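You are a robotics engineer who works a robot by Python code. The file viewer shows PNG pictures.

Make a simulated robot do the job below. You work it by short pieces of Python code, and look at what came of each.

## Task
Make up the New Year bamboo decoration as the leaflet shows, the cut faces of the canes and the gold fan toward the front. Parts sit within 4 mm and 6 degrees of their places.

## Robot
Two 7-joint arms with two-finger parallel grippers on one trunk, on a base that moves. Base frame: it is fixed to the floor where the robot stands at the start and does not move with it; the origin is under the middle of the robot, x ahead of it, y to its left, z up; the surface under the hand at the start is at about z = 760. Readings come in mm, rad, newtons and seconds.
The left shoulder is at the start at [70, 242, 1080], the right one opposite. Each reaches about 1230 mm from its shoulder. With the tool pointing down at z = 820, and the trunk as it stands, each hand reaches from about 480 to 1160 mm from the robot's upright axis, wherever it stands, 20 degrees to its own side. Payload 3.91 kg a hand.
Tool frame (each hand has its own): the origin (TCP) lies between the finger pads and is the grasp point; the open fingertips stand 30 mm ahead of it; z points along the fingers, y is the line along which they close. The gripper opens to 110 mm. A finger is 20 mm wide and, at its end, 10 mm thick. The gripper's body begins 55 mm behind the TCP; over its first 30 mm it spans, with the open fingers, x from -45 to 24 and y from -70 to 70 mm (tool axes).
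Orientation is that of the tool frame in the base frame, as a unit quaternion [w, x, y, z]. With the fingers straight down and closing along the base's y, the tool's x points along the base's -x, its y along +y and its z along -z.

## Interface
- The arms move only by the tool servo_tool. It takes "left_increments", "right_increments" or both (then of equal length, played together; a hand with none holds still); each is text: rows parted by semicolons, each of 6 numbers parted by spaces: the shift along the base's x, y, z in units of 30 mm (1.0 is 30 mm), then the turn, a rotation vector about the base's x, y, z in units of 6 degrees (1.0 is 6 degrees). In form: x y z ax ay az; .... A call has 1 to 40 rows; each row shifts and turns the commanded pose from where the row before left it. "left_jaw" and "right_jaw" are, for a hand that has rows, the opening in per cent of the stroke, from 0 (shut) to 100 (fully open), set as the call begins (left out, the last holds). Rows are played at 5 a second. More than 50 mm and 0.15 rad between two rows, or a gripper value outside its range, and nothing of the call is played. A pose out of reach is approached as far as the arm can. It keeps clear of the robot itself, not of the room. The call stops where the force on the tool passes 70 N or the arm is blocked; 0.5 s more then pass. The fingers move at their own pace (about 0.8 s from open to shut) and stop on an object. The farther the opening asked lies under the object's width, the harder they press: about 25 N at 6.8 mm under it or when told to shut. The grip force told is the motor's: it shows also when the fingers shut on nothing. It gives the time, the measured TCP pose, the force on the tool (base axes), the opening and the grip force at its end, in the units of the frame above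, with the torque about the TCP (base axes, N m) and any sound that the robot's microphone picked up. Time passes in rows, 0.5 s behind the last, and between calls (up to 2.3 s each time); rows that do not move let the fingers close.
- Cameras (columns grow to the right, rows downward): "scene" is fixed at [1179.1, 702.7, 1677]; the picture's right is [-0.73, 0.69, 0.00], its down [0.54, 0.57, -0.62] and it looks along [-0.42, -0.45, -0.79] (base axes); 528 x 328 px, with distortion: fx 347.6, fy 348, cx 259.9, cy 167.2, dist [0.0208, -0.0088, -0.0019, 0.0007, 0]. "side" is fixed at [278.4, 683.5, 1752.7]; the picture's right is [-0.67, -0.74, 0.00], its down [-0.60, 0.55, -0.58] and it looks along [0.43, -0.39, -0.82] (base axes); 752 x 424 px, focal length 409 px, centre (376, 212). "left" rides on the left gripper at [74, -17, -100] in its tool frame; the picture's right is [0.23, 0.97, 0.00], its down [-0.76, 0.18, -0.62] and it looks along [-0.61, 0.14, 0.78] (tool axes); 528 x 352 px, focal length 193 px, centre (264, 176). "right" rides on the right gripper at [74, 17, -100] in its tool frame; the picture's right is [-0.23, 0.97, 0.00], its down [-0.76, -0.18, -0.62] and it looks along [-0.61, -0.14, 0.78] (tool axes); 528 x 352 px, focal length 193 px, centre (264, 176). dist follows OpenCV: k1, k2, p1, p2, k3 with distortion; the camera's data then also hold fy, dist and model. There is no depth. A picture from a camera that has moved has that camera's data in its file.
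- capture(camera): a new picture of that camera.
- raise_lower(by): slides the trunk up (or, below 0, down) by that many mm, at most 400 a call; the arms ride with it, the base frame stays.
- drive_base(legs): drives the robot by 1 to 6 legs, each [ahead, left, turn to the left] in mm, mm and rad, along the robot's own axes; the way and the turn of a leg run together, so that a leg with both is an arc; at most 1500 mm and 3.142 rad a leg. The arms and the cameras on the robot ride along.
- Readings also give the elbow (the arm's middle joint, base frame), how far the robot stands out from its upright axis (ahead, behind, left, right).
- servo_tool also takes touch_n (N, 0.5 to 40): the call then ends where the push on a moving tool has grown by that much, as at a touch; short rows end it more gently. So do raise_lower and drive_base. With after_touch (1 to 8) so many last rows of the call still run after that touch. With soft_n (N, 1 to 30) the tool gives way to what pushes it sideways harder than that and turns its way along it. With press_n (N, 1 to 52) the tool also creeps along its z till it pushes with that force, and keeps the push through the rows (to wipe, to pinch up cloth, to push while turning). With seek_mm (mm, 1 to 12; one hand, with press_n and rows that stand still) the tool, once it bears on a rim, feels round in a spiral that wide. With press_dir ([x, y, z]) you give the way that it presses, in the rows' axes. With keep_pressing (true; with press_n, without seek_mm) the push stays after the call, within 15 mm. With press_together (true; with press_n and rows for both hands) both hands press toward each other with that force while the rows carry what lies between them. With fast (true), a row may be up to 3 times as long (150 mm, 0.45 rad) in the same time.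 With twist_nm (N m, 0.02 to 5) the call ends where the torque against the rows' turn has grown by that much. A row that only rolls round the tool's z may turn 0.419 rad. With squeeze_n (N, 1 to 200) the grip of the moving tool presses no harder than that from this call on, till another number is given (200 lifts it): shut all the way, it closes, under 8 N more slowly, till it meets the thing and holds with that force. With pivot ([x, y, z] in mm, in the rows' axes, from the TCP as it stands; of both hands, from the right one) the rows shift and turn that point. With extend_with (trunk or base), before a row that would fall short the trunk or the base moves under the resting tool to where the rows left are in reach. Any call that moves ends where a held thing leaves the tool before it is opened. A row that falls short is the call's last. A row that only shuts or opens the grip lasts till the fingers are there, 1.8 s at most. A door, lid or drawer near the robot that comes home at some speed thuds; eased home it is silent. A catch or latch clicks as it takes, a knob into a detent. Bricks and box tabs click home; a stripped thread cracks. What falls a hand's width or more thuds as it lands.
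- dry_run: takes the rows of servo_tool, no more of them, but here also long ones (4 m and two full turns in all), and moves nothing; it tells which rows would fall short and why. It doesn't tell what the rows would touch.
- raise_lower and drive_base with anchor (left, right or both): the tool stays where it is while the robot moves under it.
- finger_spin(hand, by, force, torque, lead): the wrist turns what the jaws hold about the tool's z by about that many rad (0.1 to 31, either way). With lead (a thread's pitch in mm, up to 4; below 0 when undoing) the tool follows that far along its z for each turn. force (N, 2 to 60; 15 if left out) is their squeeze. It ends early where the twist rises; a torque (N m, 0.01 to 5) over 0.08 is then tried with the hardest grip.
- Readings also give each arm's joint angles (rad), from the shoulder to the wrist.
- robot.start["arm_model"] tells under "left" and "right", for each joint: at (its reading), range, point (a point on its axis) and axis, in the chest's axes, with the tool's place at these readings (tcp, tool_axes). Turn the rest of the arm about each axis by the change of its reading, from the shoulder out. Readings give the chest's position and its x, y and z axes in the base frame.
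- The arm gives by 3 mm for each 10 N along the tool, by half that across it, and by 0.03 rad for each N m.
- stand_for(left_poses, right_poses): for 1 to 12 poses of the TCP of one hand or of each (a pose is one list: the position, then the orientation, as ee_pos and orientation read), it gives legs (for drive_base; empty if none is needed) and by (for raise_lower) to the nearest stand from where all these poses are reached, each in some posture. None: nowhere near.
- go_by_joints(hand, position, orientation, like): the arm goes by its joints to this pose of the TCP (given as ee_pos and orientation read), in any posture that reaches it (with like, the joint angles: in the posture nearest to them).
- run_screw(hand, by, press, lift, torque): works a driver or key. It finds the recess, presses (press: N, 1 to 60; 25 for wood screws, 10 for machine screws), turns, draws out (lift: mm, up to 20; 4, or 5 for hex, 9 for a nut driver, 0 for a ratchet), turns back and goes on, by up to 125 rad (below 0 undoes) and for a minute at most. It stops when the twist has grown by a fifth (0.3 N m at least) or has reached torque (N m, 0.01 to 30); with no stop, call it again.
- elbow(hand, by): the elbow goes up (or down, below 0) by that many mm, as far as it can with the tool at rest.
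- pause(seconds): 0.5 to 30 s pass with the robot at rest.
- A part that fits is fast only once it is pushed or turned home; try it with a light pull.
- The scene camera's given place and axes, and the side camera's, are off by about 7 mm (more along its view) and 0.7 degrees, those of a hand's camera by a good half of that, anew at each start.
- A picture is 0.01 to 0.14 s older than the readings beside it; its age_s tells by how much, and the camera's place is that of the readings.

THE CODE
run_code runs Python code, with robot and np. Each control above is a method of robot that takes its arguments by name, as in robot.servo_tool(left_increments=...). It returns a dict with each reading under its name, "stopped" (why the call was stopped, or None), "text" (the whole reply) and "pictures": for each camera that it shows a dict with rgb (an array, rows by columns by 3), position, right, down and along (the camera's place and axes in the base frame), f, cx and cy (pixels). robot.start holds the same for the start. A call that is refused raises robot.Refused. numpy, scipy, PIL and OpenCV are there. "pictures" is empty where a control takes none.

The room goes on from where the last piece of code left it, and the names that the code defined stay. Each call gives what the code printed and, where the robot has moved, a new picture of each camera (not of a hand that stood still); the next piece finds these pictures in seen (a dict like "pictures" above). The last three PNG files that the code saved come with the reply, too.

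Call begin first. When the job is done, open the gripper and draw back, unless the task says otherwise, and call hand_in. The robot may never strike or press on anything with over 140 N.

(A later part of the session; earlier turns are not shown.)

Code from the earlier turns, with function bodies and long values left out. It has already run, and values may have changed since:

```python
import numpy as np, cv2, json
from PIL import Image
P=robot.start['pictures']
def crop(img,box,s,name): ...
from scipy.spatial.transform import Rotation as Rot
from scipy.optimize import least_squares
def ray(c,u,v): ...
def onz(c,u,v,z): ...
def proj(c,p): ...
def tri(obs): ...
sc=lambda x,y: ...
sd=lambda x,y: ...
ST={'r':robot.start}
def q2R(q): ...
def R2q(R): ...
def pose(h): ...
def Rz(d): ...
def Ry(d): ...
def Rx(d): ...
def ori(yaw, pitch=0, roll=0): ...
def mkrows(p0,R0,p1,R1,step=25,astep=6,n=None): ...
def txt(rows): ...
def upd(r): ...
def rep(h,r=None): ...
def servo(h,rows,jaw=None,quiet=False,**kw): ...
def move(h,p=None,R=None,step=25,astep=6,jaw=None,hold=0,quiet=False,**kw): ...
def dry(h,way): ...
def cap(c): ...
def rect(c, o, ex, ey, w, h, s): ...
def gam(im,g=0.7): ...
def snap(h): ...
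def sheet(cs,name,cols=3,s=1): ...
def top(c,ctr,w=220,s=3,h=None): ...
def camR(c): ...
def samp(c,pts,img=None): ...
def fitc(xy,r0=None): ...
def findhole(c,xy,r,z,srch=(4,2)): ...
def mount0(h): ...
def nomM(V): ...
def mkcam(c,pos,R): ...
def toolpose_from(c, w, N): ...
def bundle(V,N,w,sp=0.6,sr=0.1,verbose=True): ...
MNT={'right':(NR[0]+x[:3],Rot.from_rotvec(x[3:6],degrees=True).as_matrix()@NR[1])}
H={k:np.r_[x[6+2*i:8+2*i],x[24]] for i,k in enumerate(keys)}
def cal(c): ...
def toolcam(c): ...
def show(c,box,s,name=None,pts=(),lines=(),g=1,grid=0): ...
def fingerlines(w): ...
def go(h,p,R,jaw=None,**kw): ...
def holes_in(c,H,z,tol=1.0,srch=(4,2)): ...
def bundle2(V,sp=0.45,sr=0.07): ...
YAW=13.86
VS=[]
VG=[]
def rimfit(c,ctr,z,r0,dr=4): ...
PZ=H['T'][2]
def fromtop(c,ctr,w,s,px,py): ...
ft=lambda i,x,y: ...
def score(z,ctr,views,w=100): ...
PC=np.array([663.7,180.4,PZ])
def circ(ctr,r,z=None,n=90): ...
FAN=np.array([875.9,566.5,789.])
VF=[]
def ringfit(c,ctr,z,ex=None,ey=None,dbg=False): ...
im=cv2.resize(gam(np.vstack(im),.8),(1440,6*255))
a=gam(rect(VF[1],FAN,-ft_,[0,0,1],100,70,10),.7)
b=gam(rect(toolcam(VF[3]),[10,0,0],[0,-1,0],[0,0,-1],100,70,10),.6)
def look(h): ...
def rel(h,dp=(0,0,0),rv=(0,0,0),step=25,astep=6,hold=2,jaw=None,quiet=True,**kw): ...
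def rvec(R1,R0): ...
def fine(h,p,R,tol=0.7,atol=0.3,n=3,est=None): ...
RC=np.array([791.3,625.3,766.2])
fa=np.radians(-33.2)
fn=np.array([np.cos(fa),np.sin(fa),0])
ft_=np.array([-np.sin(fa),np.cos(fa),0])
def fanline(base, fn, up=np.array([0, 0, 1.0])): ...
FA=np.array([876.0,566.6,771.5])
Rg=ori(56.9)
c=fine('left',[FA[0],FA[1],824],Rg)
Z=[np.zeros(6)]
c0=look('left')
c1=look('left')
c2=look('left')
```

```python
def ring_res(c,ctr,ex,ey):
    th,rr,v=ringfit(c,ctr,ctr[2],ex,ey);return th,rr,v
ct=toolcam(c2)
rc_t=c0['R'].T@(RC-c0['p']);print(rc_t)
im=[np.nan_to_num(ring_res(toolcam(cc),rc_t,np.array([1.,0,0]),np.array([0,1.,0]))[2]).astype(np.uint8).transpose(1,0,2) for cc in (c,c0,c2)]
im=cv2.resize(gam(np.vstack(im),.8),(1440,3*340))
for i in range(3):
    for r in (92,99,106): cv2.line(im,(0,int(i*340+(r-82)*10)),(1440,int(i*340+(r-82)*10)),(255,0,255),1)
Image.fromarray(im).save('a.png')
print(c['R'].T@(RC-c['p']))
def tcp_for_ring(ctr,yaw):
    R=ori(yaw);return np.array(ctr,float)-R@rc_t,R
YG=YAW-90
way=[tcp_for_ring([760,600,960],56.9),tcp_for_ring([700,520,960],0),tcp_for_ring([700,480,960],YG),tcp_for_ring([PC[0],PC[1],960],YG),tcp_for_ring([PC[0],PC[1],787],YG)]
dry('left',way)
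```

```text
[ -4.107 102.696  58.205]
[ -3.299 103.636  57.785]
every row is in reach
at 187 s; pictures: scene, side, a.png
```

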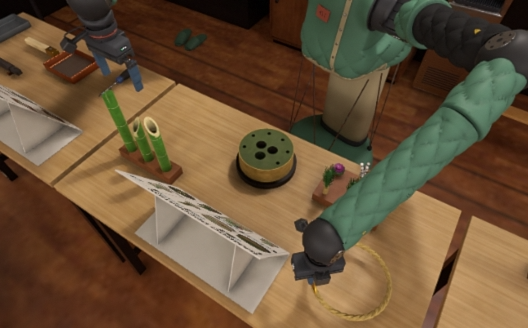

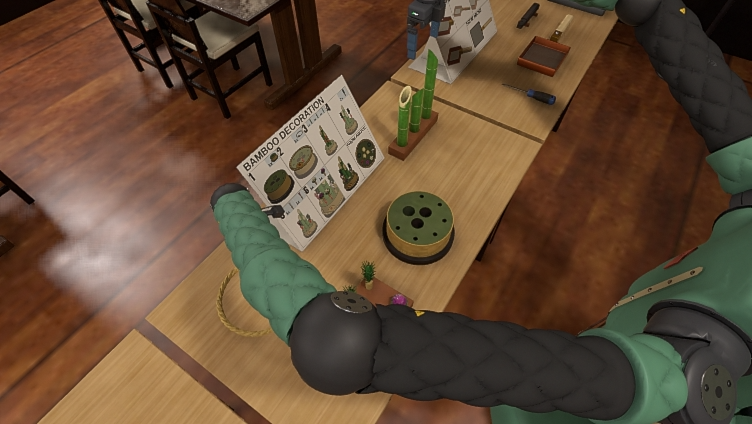

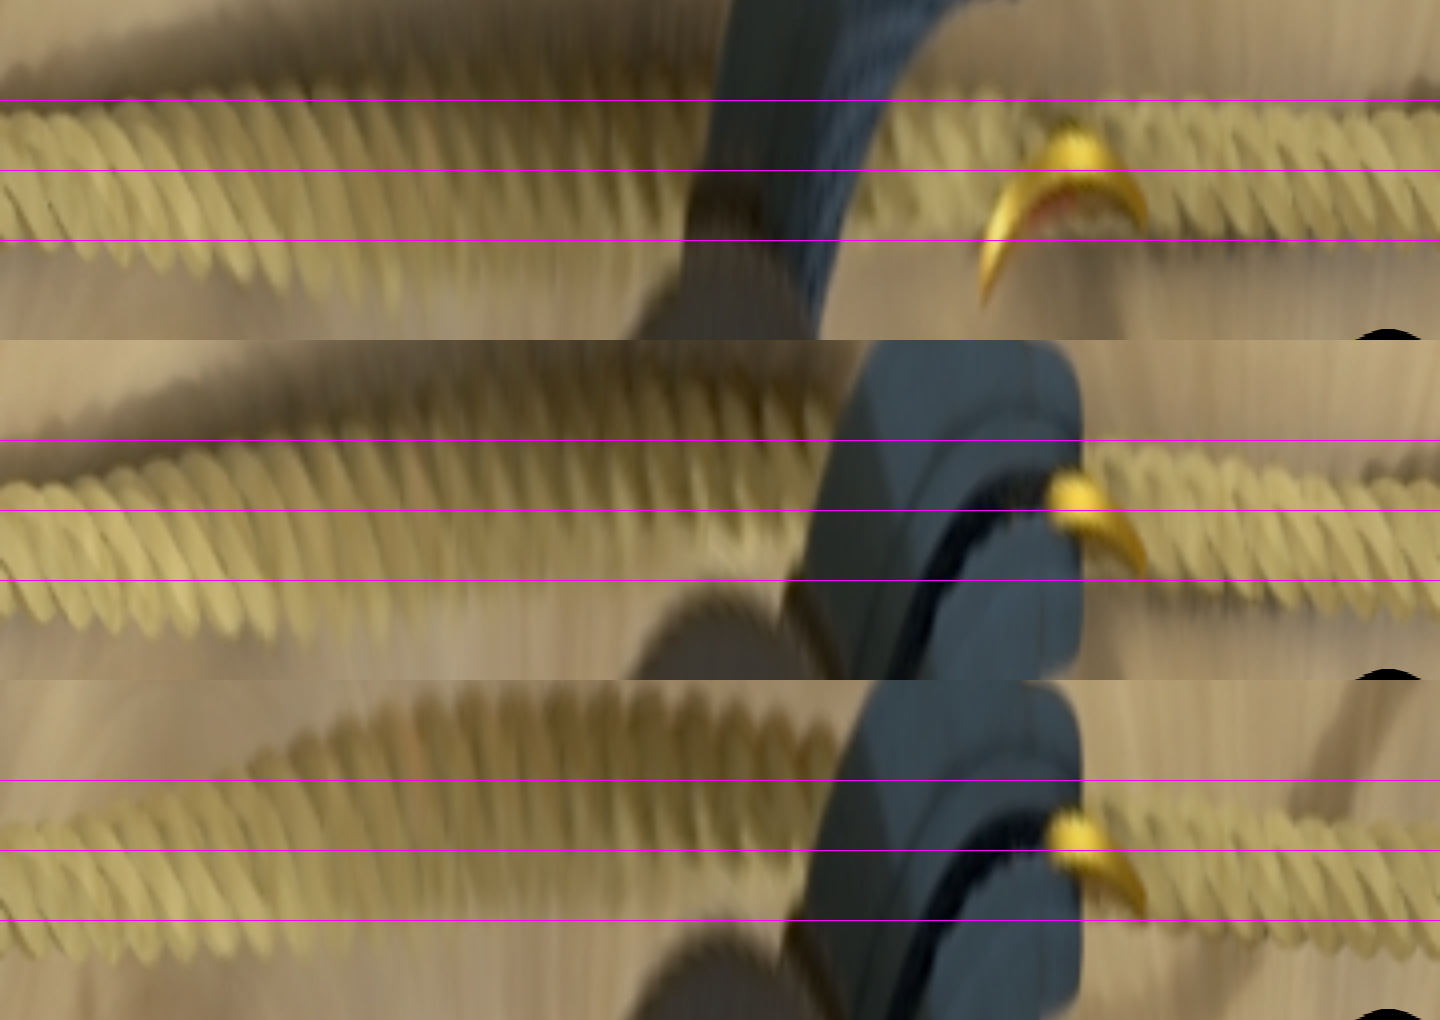

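```python
rc_t=np.array([-0.5,102.5,58.5])
way=[tcp_for_ring([775,620,960],56.9),tcp_for_ring([730,560,960],20),tcp_for_ring([700,520,960],-25),tcp_for_ring([700,480,960],YG),tcp_for_ring([PC[0],PC[1],960],YG),tcp_for_ring([PC[0],PC[1],875],YG)]
for p,R in way:
    r=move('left',p,R,step=18,astep=4,hold=2,quiet=True);rep('left')
    if r['stopped']:break
c3=fine('left',*way[-1]);print(ST['r']['left_joint angles'],ST['r']['left_elbow'])
```

```text
left t=189.4 pos [865.3 564.7 985.2] F [0.9, 0.0, 0.8] T [0.02, 0.01, 0.03] w 0.0 g 19.9 stop: stopped in row 9 (left hand): the held thing left the tool; the commanded pose is now the measured one
fine left at [563.2 156.7 934.4] err [ 0.83 -0.4  -0.94] [0.11 0.34 0.21] it 3
[-0.808, 2.429, 0.819, 2.306, 1.873, -1.073, -0.026] [399.1, 575.3, 1357.8]
at 199 s; pictures: scene, left, side
```

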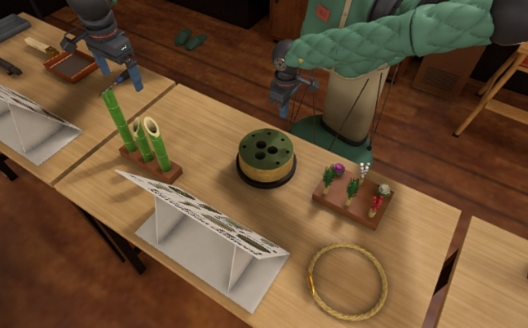

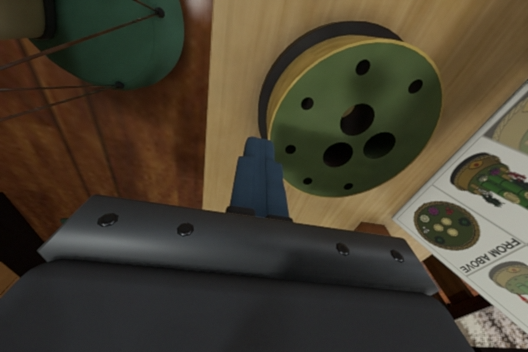

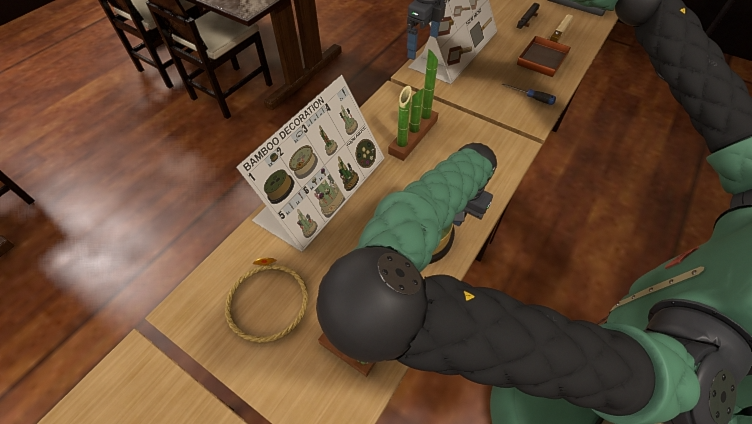

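```python
print(r['text'])
a=np.hstack([P['scene']['rgb'][130:328,230:430],seen['scene']['rgb'][130:328,230:430]])
Image.fromarray(a).resize((1600,792),Image.BICUBIC).save('a.png')
ims=[show(toolcam(cc),(220,90,310,180),6,g=.7) for cc in (c0,c1,c2)]
Image.fromarray(np.hstack(ims)).save('b.png')
if r['pictures']: sheet([gam(r['pictures']['left']['rgb'],.8),gam(cv2.resize(r['pictures']['scene']['rgb'],(528,352)),.8)],'c.png',cols=2,s=1.5)
```

```text
time_s: 189.4
left_ee_pos: [865.3, 564.7, 985.2]
left_orientation: [-0.002, -0.474, 0.88, -0.001]
left_force: [0.9, 0.0, 0.8]
left_torque: [0.02, 0.01, 0.03]
left_width: 0.0
left_gripper_force: 19.9
left_joint angles: [-0.806, 2.344, 0.471, 1.372, 2.196, -1.243, 1.169]
left_elbow: [374.8, 618.4, 1325.9]
right_ee_pos: [935.8, -79.5, 1138.0]
right_orientation: [0.0, 0.993, 0.12, -0.002]
right_force: [-0.5, 1.0, 0.8]
right_torque: [0.0, -0.02, 0.03]
right_width: 110.0
right_gripper_force: 0.0
right_joint angles: [1.963, 0.384, -1.747, 1.187, -1.229, 1.677, 0.55]
right_elbow: [547.9, -411.9, 1266.6]
left joints allow a turn about the tool's z of: [4.189, -1.92]
trunk travel left (down, up): [-524.0, 416.0]
robot x, y, heading: [-0.0, -0.9, 0.006]
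stands out: [1037.0, 270.0, 716.0, 499.0]
chest position: [11.2, 4.9, 1077.7]
chest axes: [[0.9999, 0.0001, -0.0116], [-0.0002, 1.0, -0.0029], [0.0116, 0.0029, 0.9999]]
heard: thud
stopped in row 9 (left hand): the held thing left the tool; the commanded pose is now the measured one
at 199 s; pictures: a.png, b.png
```

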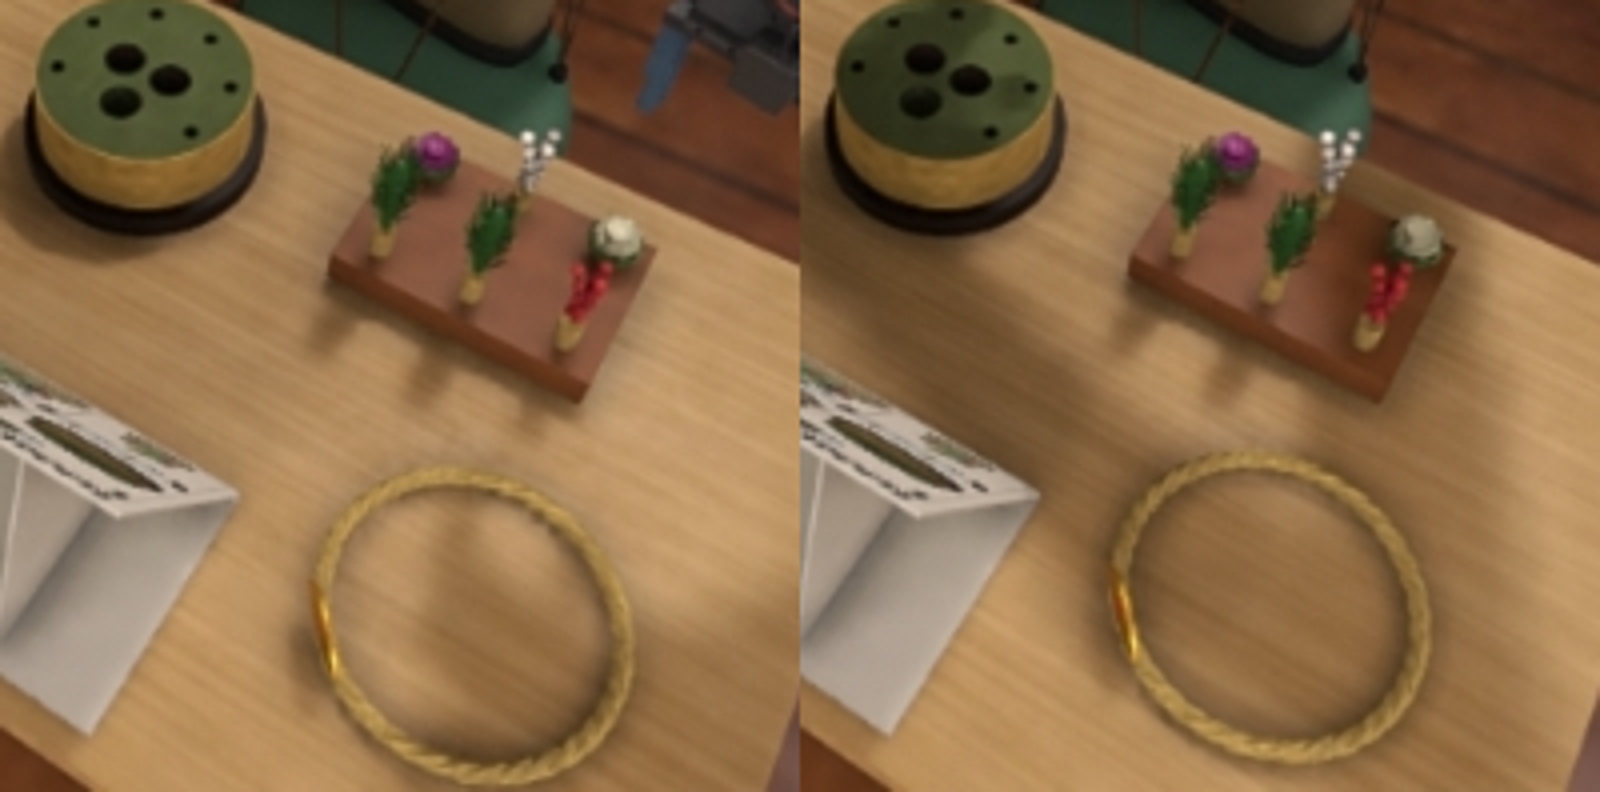

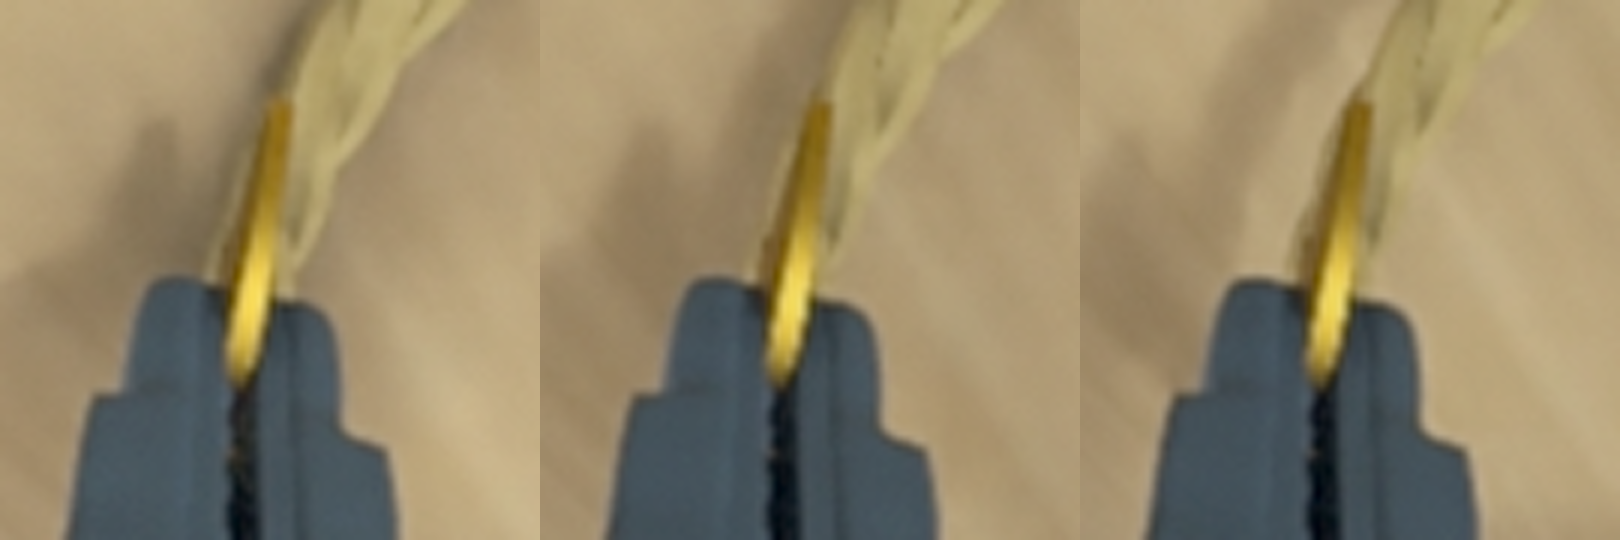

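```python
class Halt(Exception): pass
def heard(r):
    for l in r['text'].split('\n'):
        if l.startswith('heard'): print('   >>',l)
def servo(h,rows,jaw=None,quiet=False,ok=False,**kw):
    a={h+'_increments':txt(rows)}
    if jaw is not None: a[h+'_jaw']=jaw
    r=upd(robot.servo_tool(**a,**kw));heard(r)
    if not quiet or r['stopped']: rep(h,r)
    if r['stopped'] and not ok and 'touch_n' not in kw: raise Halt(r['stopped'])
    return r
move('left',[600,250,1010],ori(YG),jaw=100,hold=1,quiet=True)
move('left',[740,600,1000],ori(-30),hold=1,quiet=True)
VG2=[go('left',np.array(p,float),R) for p,R in [([780,620,890],ori(-60)),([810,600,870],ori(-34)),([790,610,880],ori(20)),([830,580,880],ori(56))]]
RC=np.array([780,621,766.2])
sheet([gam(top(c,RC,280,2.5),.8) for c in VG2],'a.png',cols=2)
```

```text
left [781.4 619.5 889.4] err [ 1.4 -0.5 -0.6] F [-0.8, 0.6, 0.0] None [-0.88  2.06  0.62  1.55  1.89 -1.26 -0.78]
left [808.2 601.  870.4] err [-1.8  1.   0.4] F [0.8, 0.6, 0.2] None [-0.93  2.14  0.59  1.51  1.94 -1.19 -0.33]
left [790.8 611.7 879.6] err [ 0.8  1.7 -0.4] F [0.4, -0.8, -0.2] None [-0.83  2.14  0.48  1.54  1.99 -1.16  0.59]
left [830.6 579.4 881.4] err [ 0.6 -0.6  1.4] F [-0.3, -1.0, 0.3] None [-0.87  2.27  0.44  1.48  2.1  -1.11  1.2 ]
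at 215 s; pictures: scene, left, side, a.png
```

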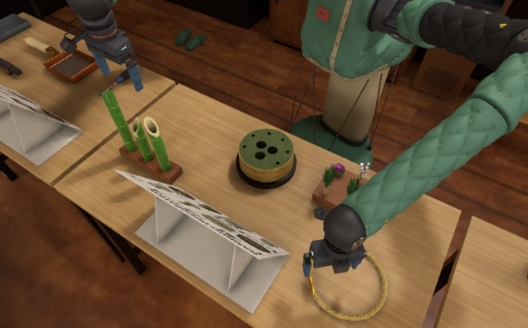

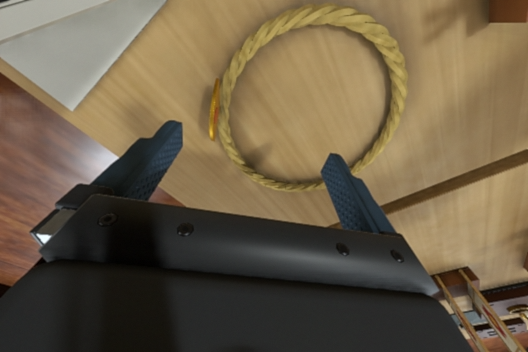

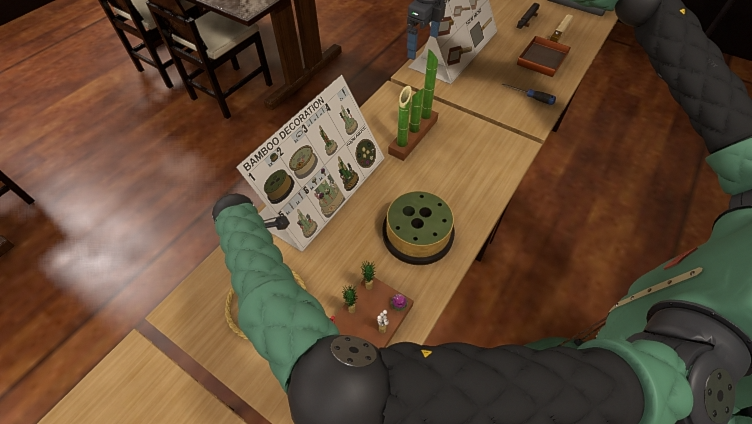

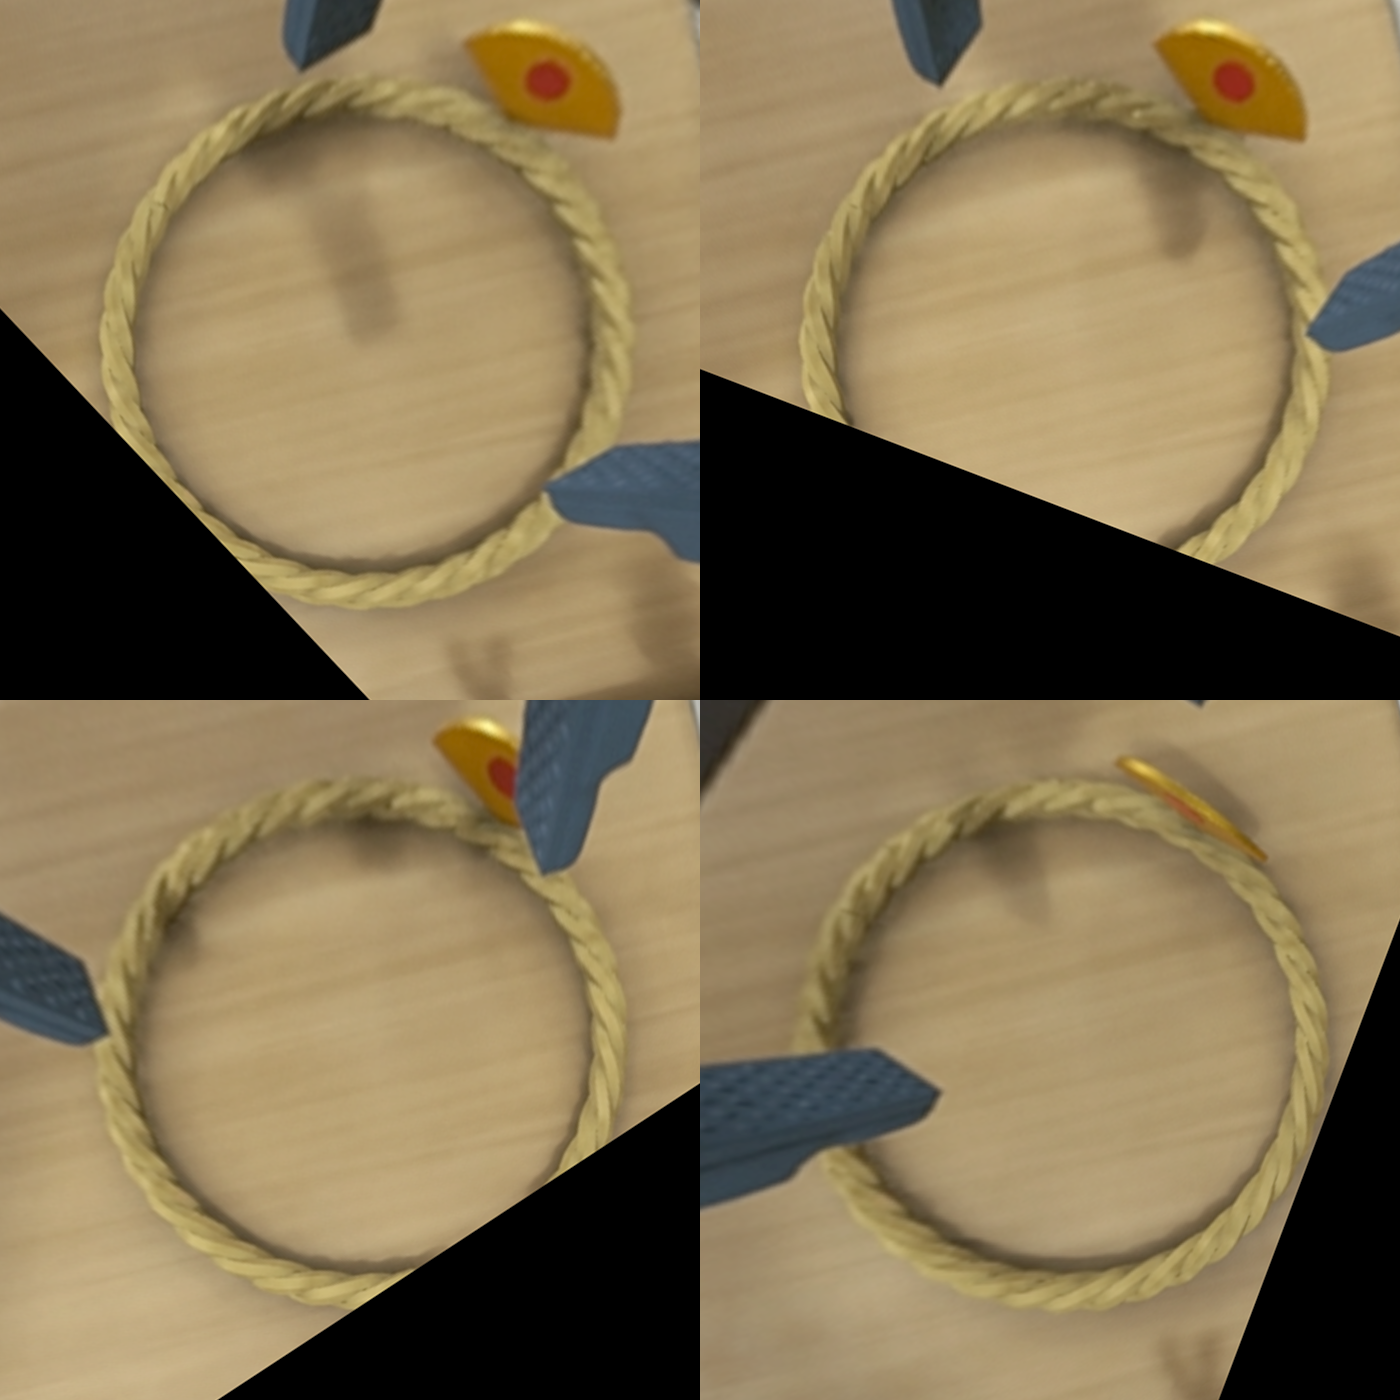

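```python
ft=lambda i,x,y:fromtop(VG2[i],RC,280,2.5,x,y)
fl=tri([ft(0,464,42),ft(1,454,44),ft(2,433,42),ft(3,417,63)]);fr_=tri([ft(0,616,138),ft(1,605,139),ft(3,567,158)])
print(fl,fr_);d=fl[0]-fr_[0];print(np.degrees(np.arctan2(d[1],d[0])))
FA=(fl[0]+fr_[0])/2;FA[2]=771.5
RC2=np.array([780+(350-342)/2.5,621-(365-350)/2.5,766.2]);print(FA,RC2,np.degrees(np.arctan2(*(FA-RC2)[1::-1])),np.linalg.norm((FA-RC2)[:2]))
ims=[show(VS[0],(170,0,370,160),4,g=.75)[::-1,::-1],show(VS[1],(160,50,360,240),4,g=.75)[::-1,::-1]]
Image.fromarray(np.vstack(ims)).save('a.png')
ims=[show(VS[2],(170,60,320,220),5,g=.75)[::-1,::-1],show(VS[3],(180,25,330,225),5,g=.75)[::-1,::-1]]
Image.fromarray(np.vstack(ims)).save('b.png')
show(VS[4],(160,35,320,195),6,g=.75,name='c.png');Image.open('c.png').rotate(180).save('c.png')
```

```text
(array([884.811, 585.439, 788.409]), [0.8, 0.8, 0.7, 0.2]) (array([850.496, 531.352, 789.058]), [0.3, 0.4, 0.0])
57.60700660710638
[867.653 558.396 771.5  ] [783.2 615.  766.2] -33.83167612664717 101.66825750740982
at 215 s; pictures: a.png, b.png, c.png
```

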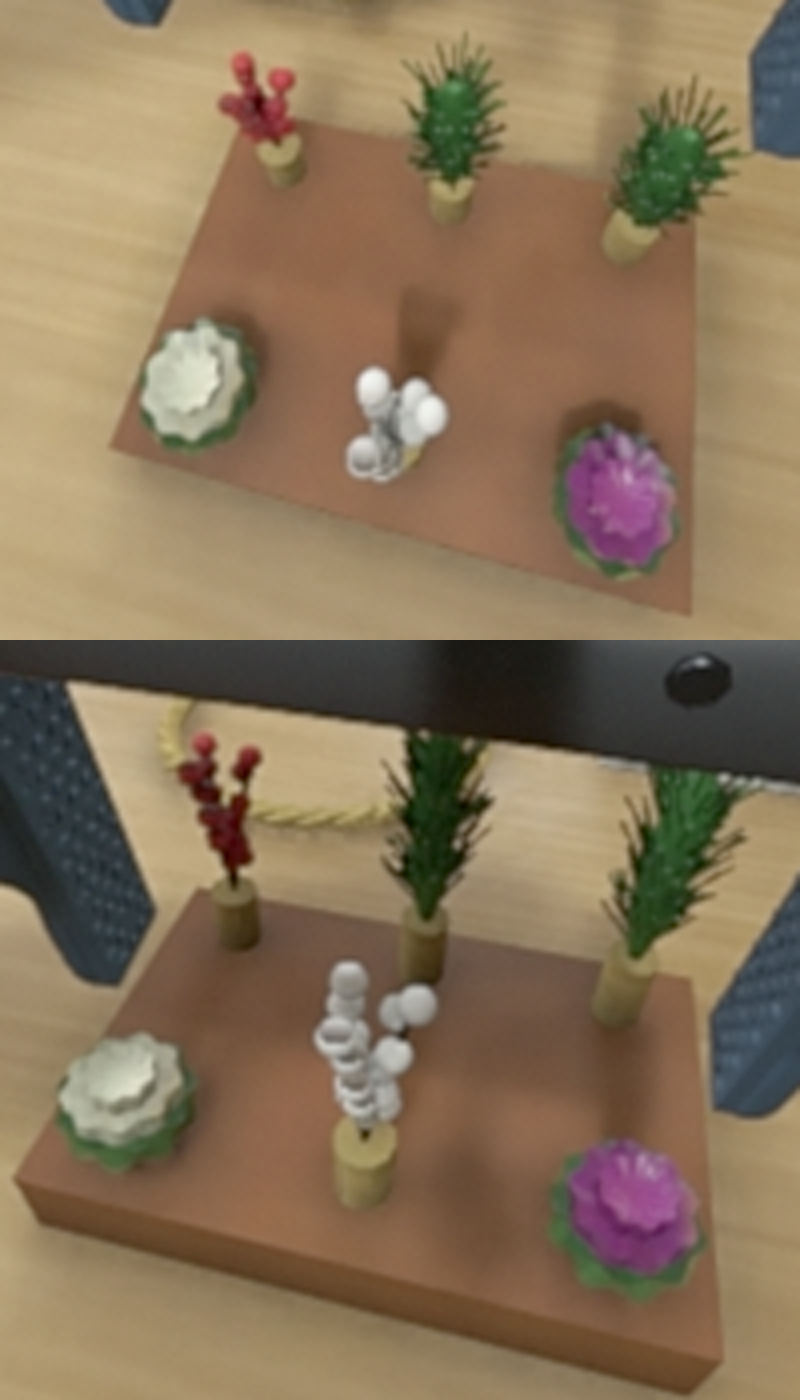

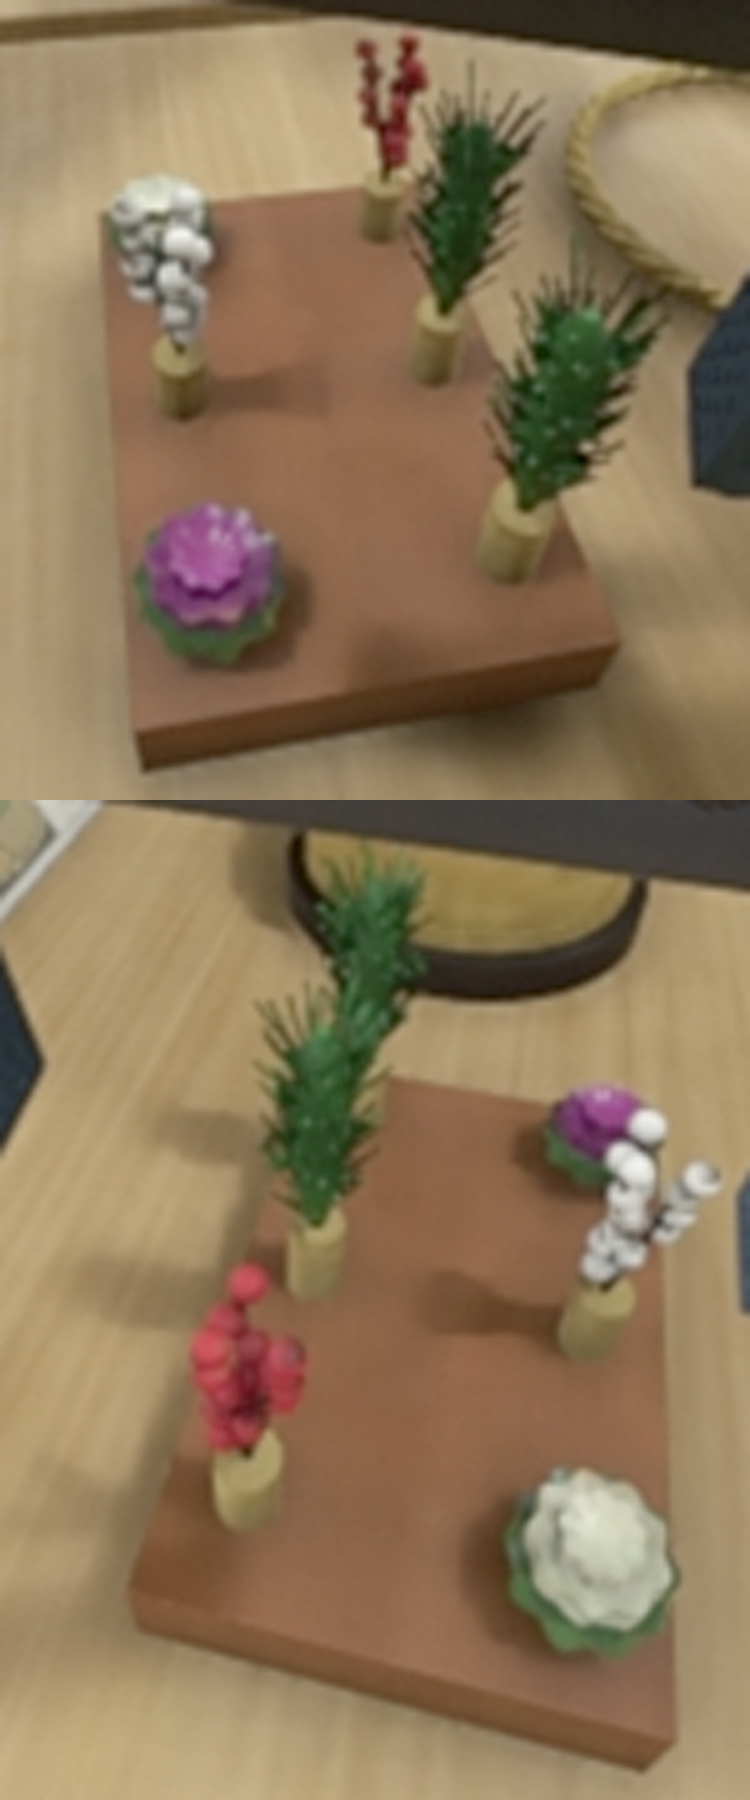

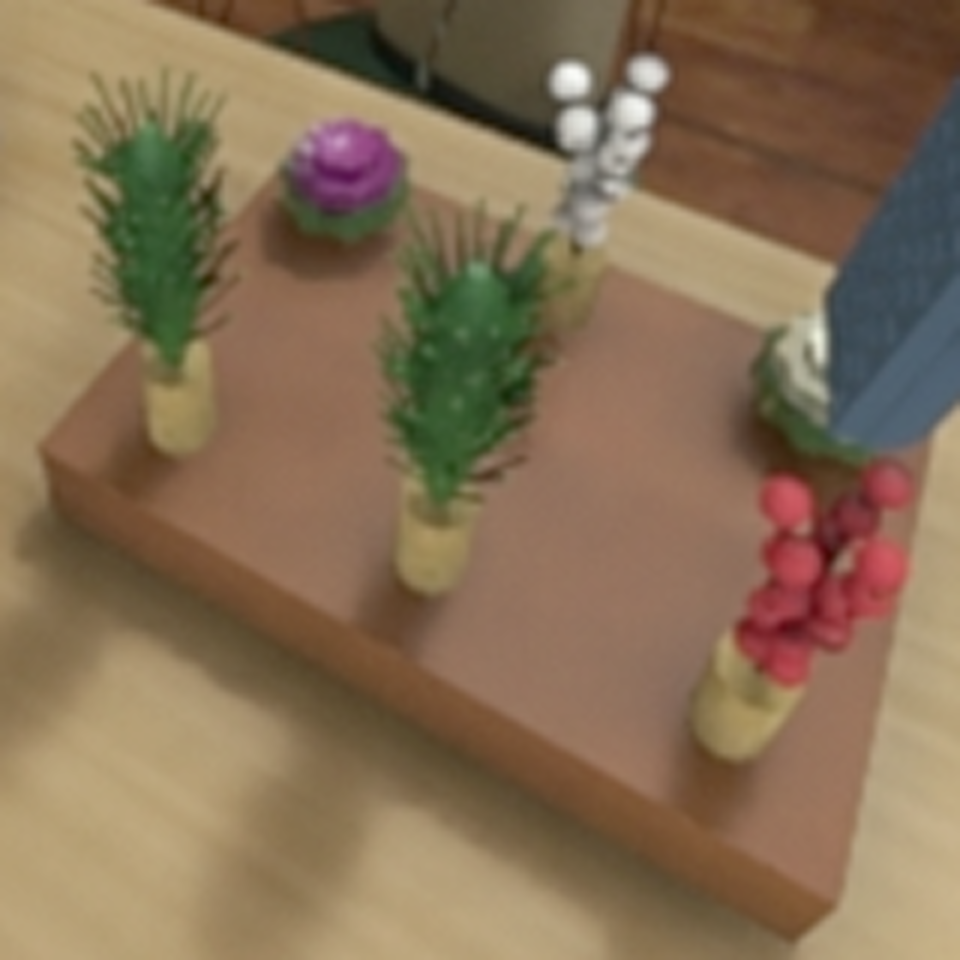

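```python
def fl180(c,box,s,x,y): return (c,box[2]-(x+.5)/s-.5,box[3]-(y+.5)/s-.5)
s0=lambda x,y:fl180(VS[0],(170,0,370,160),4,x,y)
s1=lambda x,y:fl180(VS[1],(160,50,360,240),4,x,y-640)
s2=lambda x,y:fl180(VS[2],(170,60,320,220),5,x,y)
s3=lambda x,y:fl180(VS[3],(180,25,330,225),5,x,y-800)
s4=lambda x,y:fl180(VS[4],(160,35,320,195),6,x,y)
T={}
for n,o in [('rackFL',[s0(110,446),s1(16,1180),s2(101,215),s3(677,1740)]),('rackFR',[s0(692,615),s1(722,1360),s2(137,731)]),('rackBR',[s1(692,980),s2(620,645),s4(39,447)]),('rackBL',[s1(199,890),s3(131,1590),s4(836,904)]),
 ('pineA tip',[s0(686,130),s2(583,312),s4(150,122)]),('pineB tip',[s0(454,85),s2(476,125),s3(325,1035),s4(476,265)]),
 ('pineA htop',[s1(632,958),s2(521,510),s4(174,365)]),('pineB htop',[s1(426,920),s2(442,312),s3(318,1225),s4(439,500)]),
 ('berry htop',[s1(234,890),s2(385,180),s3(247,1455)]),('plum htop',[s1(365,1138),s2(180,355),s3(606,1295)]),
 ('pcab top',[s0(622,495),s1(638,1182),s2(205,545),s3(606,1105),s4(341,143)]),('wcab top',[s0(185,378),s1(120,1068),s3(603,1535)])]:
    T[n]=tri(o);print(n,*T[n])
```

```text
rackFL [471.142 549.238 789.69 ] [0.9, 1.0, 0.7, 0.7]
rackFR [521.384 346.957 789.274] [0.1, 0.5, 0.4]
rackBR [655.139 379.744 789.893] [0.3, 0.3, 0.4]
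rackBL [604.945 582.09  789.369] [0.4, 0.3, 0.6]
pineA tip [623.885 403.936 902.052] [1.7, 1.6, 1.0]
pineB tip [606.245 475.702 900.875] [1.5, 1.4, 0.7, 1.1]
pineA htop [624.67  403.117 818.928] [0.4, 0.4, 0.2]
pineB htop [606.608 475.692 820.21 ] [0.7, 0.8, 0.4, 0.5]
berry htop [588.86  548.336 817.578] [1.0, 0.7, 0.6]
plum htop [519.386 454.098 816.191] [0.1, 0.2, 0.3]
pcab top [538.251 382.035 824.399] [1.1, 0.1, 1.7, 1.7, 1.5]
wcab top [501.757 527.334 823.392] [0.9, 0.6, 0.4]
at 215 s; pictures: none, as the robot has not moved
```

```python
def smooth(h,p,R,step=10,astep=2.5,hold=2,**kw):
    p0,R0=pose(h);dp=np.array(p,float)-p0;rv=rvec(R,R0)
    return srel(h,dp,rv,step,astep,hold,**kw)
def srel(h,dp,rv=(0,0,0),step=10,astep=2.5,hold=2,**kw):
    dp=np.array(dp,float);rv=np.array(rv,float)
    m=max(1,np.linalg.norm(dp)/step,np.linalg.norm(rv)/astep)
    parts=int(np.ceil(m/34))
    for j in range(parts):
        n=int(np.ceil(m/parts))
        w=np.array([.25,.6]+[1]*max(n-1,0)+[.6,.25]) if n>2 else np.ones(n)
        w=w/w.sum()/parts
        rows=[np.r_[dp*a/30,rv*a/6] for a in w]+[np.zeros(6)]*(hold if j==parts-1 else 0)
        r=servo(h,rows,quiet=True,**kw)
        if r['stopped']: break
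    return r
def UV(u,v,z): return np.r_[(Rz(YAW)@np.array([u,v,0.]))[:2],z]
def toUV(p): return Rz(-YAW)@np.array(p,float)
fa=np.radians(-33.6);fn=np.array([np.cos(fa),np.sin(fa),0])
FA=FA+fn*0.7
Rg=ori(56.4)
move('left',[FA[0],FA[1],865],Rg,jaw=25,hold=2,quiet=True)
c=fine('left',[FA[0],FA[1],850],Rg,n=1)
rel('left',(0,0,-38),step=10)
c=fine('left',[FA[0],FA[1],812],Rg)
show(c,(180,60,340,220),6,'a.png',lines=[fanline(FA+fn*1.5,fn),fanline(FA-fn*1.5,fn)],g=.7);rep('left')
servo('left',Z*2,jaw=7)
servo('left',Z*3,jaw=0)
c0=look('left')
srel('left',(0,0,15),step=4);rep('left')
c1=look('left')
upd(robot.pause(seconds=4))
c2=look('left');rep('left')
Image.fromarray(np.hstack([show(toolcam(cc),(220,90,310,180),6,g=.7) for cc in (c0,c1,c2)])).save('b.png')
```

```text
fine left at [868.4 557.9 851.7] err [-0.15  0.1  -1.69] [ 0.16  0.02 -0.15] it 1
fine left at [867.8 558.7 811.7] err [ 0.48 -0.65  0.29] [-0.16 -0.07  0.34] it 3
left t=224.3 pos [868.  558.  810.8] F [-0.2, 0.7, 0.1] T [-0.05, -0.02, 0.03] w 28.1 g 0.0 stop: None
left t=225.3 pos [868.5 558.  810.5] F [0.4, -0.1, -0.2] T [-0.04, 0.0, -0.03] w 7.2 g 0.1 stop: None
left t=226.3 pos [868.2 558.  811. ] F [-0.5, 0.8, 0.3] T [0.0, -0.03, 0.0] w 2.2 g 24.7 stop: None
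left t=228.7 pos [868.  557.8 827.1] F [0.1, -0.6, 0.3] T [-0.03, -0.02, 0.03] w 2.2 g 25.2 stop: None
left t=233.7 pos [868.  557.8 827.1] F [-0.4, 0.1, -0.8] T [-0.02, -0.02, -0.01] w 2.2 g 24.9 stop: None
at 234 s; pictures: scene, left, side, a.png, b.png
```

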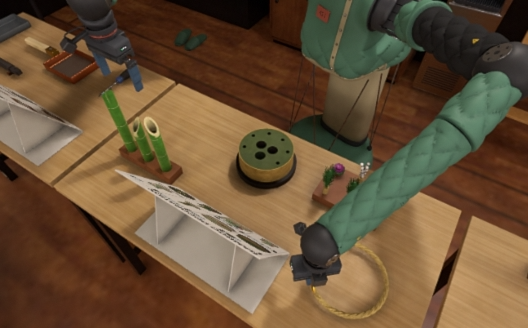

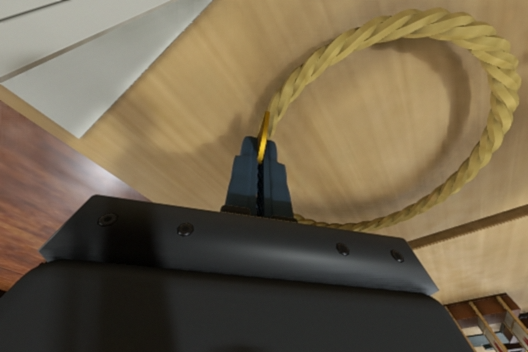

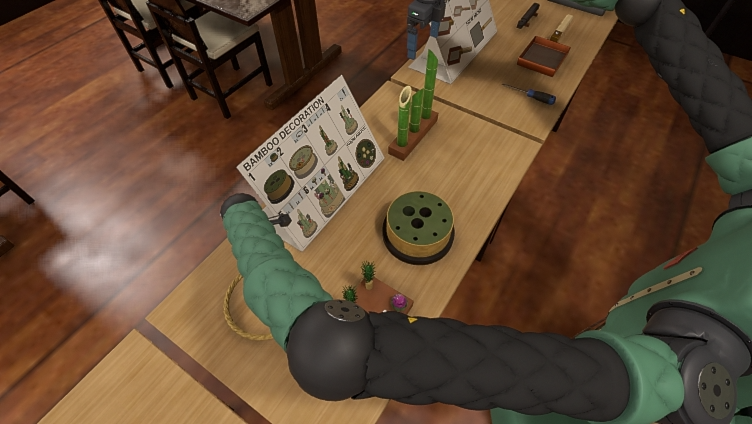

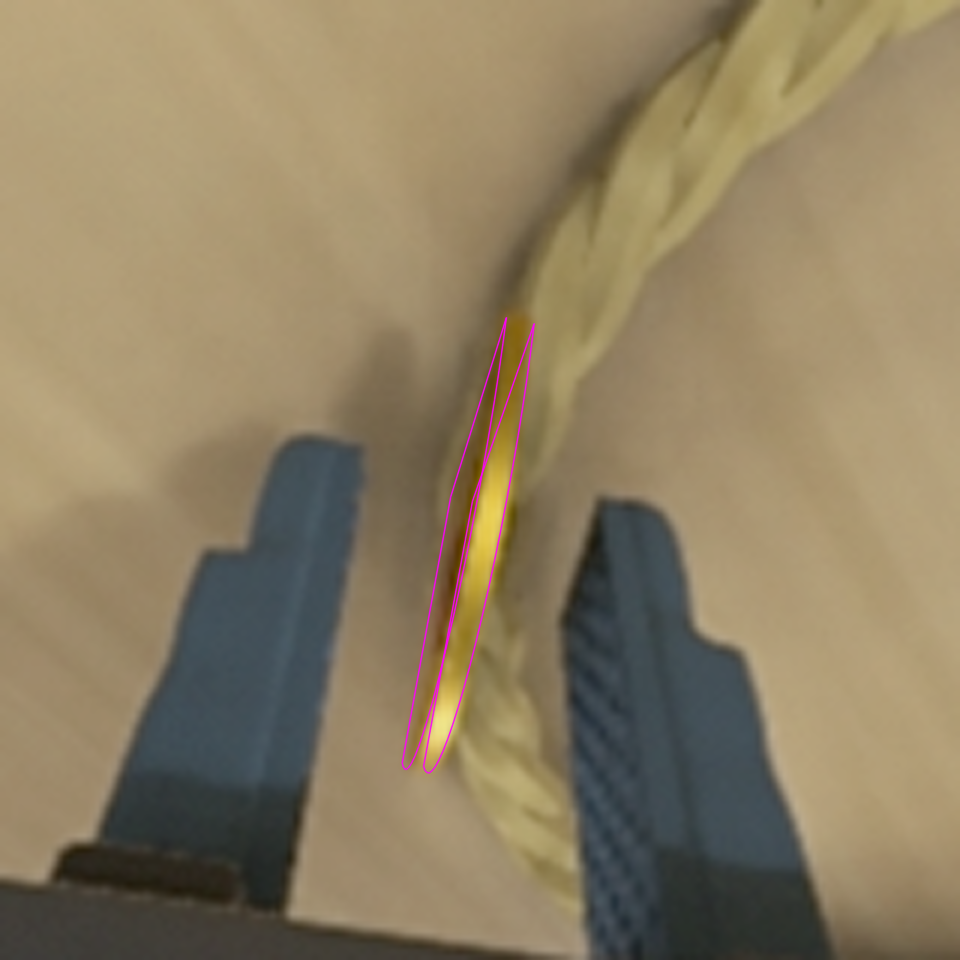

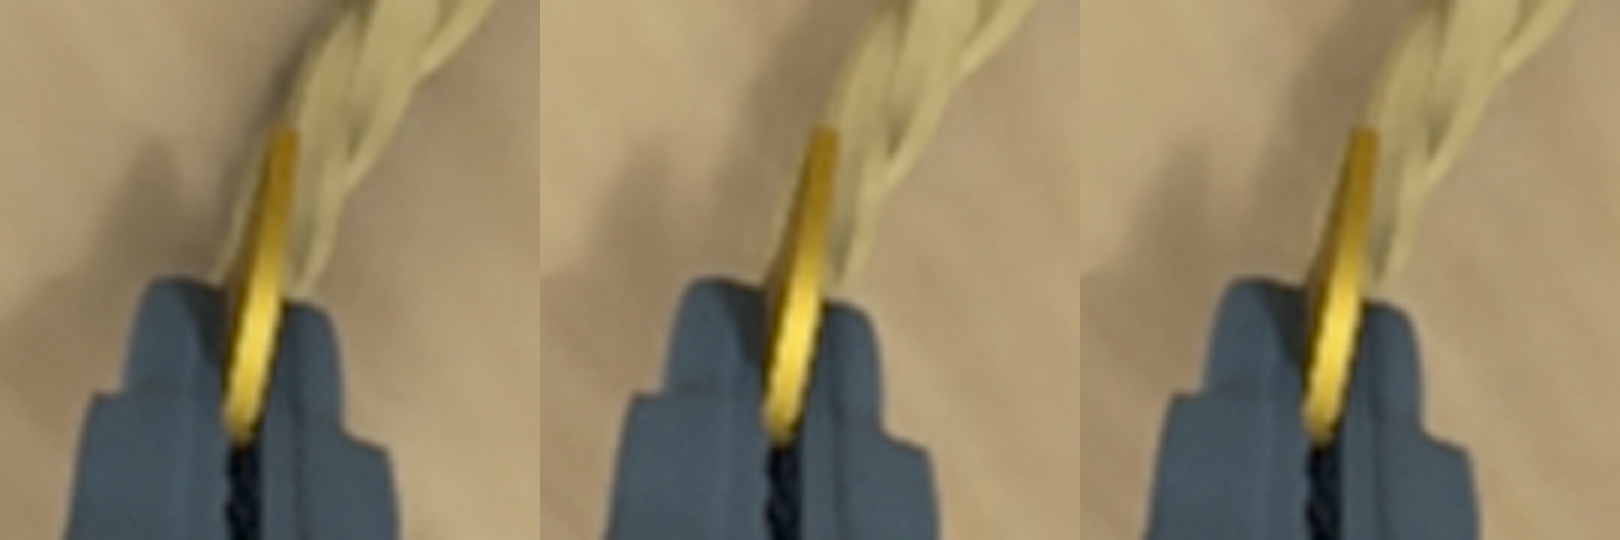

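```python
rc_t=np.array([0,102.5,45.5])
way=[tcp_for_ring(UV(885,410,830),56.4),tcp_for_ring(UV(868,410,885),40),tcp_for_ring(UV(858,390,890),YAW)]
for p,R in way:
    smooth('left',p,R,step=6,astep=2);rep('left')
c=look('left')
```

```text
left t=236.6 pos [848.2 553.  874.5] F [-0.5, -0.3, -1.6] T [0.0, -0.03, -0.02] w 2.2 g 24.8 stop: None
left t=240.6 pos [809.3 526.9 930.2] F [-0.3, 0.1, -1.1] T [-0.03, -0.05, 0.01] w 2.2 g 24.8 stop: None
left t=244.4 pos [764.6 485.1 938.1] F [-0.6, -0.9, -0.2] T [-0.04, -0.05, 0.01] w 2.2 g 25.2 stop: None
at 245 s; pictures: scene, left, side
```

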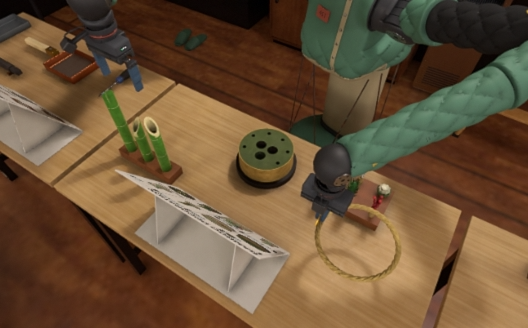

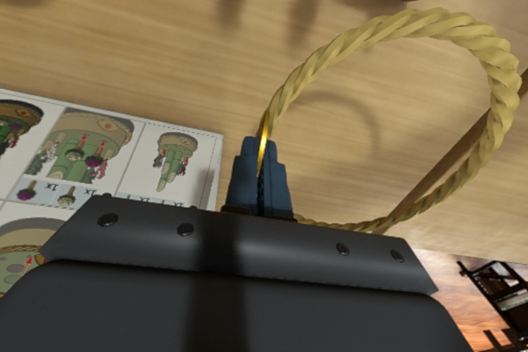

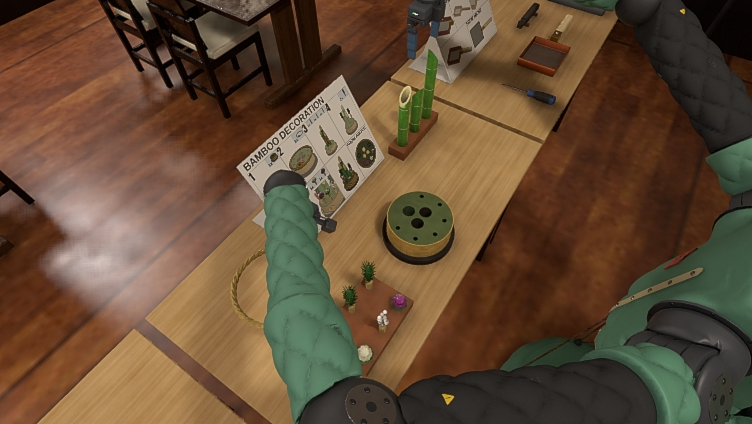

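```python
pu,pv,_=toUV(PC)
way=[tcp_for_ring(UV(858,130,890),YAW),tcp_for_ring(UV(790,45,890),-30),tcp_for_ring(UV(pu,pv,885),YG),tcp_for_ring(UV(pu,pv,870),YG)]
for p,R in way:
    smooth('left',p,R,step=7,astep=2);rep('left')
def pnp(c,Hs=None,verbose=False):
    # refine the tool pose from the pot's visible holes, with the readings as prior
    ho=holes_in(c,Hs or H,PZ,tol=.5,srch=(3,1.5))
    t,Rm=MNT[c['h']]
    def cam(e):
        R=Rot.from_rotvec(e[3:],degrees=True).as_matrix()@c['R'];p=c['p']+e[:3]
        d=mkcam(c,p+R@t,R@Rm);d['p']=p;d['R']=R;return d
    if not ho: return c
    f=lambda e:np.r_[np.concatenate([(proj(cam(e),H[k])-v[0])/.2 for k,v in ho.items()]),e[:3]/.5,e[3:]/.07]
    s=least_squares(f,np.zeros(6),loss='soft_l1',f_scale=2)
    if verbose: print('pnp',list(ho),s.x.round(2),round(2*s.cost,1))
    return cam(s.x)
c=fine('left',*way[-1],est=lambda c:pnp(c,verbose=True))
rcw=c['p']+c['R']@rc_t
show(c,(200,0,528,260),4,'a.png',lines=[circ(rcw,99),circ(PC,90)],g=.7)
```

```text
left t=255.4 pos [827.1 232.3 932.8] F [0.6, -0.6, -1.3] T [-0.05, 0.03, -0.01] w 2.2 g 25.1 stop: None
left t=261.0 pos [704.7 144.1 936.8] F [-0.6, 0.1, 0.2] T [-0.02, 0.03, 0.01] w 2.2 g 25.3 stop: None
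left t=266.9 pos [563.6 155.1 929.2] F [0.7, 0.3, 0.2] T [-0.01, 0.04, 0.0] w 2.2 g 25.3 stop: None
left t=267.8 pos [563.8 156.2 913.8] F [0.7, -0.3, -0.3] T [-0.03, 0.08, -0.02] w 2.2 g 24.9 stop: None
pnp ['T', 'S', 'M', 'pineR', 'plum', 'wcab', 'pcab', 'berry', 'pineL'] [-0.02  0.21  0.72  0.02 -0.02  0.01] 3.6
pnp ['T', 'S', 'M', 'pineR', 'plum', 'wcab', 'pcab', 'berry', 'pineL'] [ 0.38 -0.64  0.01 -0.01 -0.01 -0.03] 3.0
pnp ['T', 'S', 'M', 'pineR', 'plum', 'wcab', 'pcab', 'berry', 'pineL'] [ 0.61 -0.62 -0.18 -0.   -0.01 -0.02] 4.4
fine left at [564.2 155.9 916.1] err [-0.02 -0.02 -0.57] [-0.14 -0.13  0.17] it 2
at 271 s; pictures: scene, left, side, a.png
```

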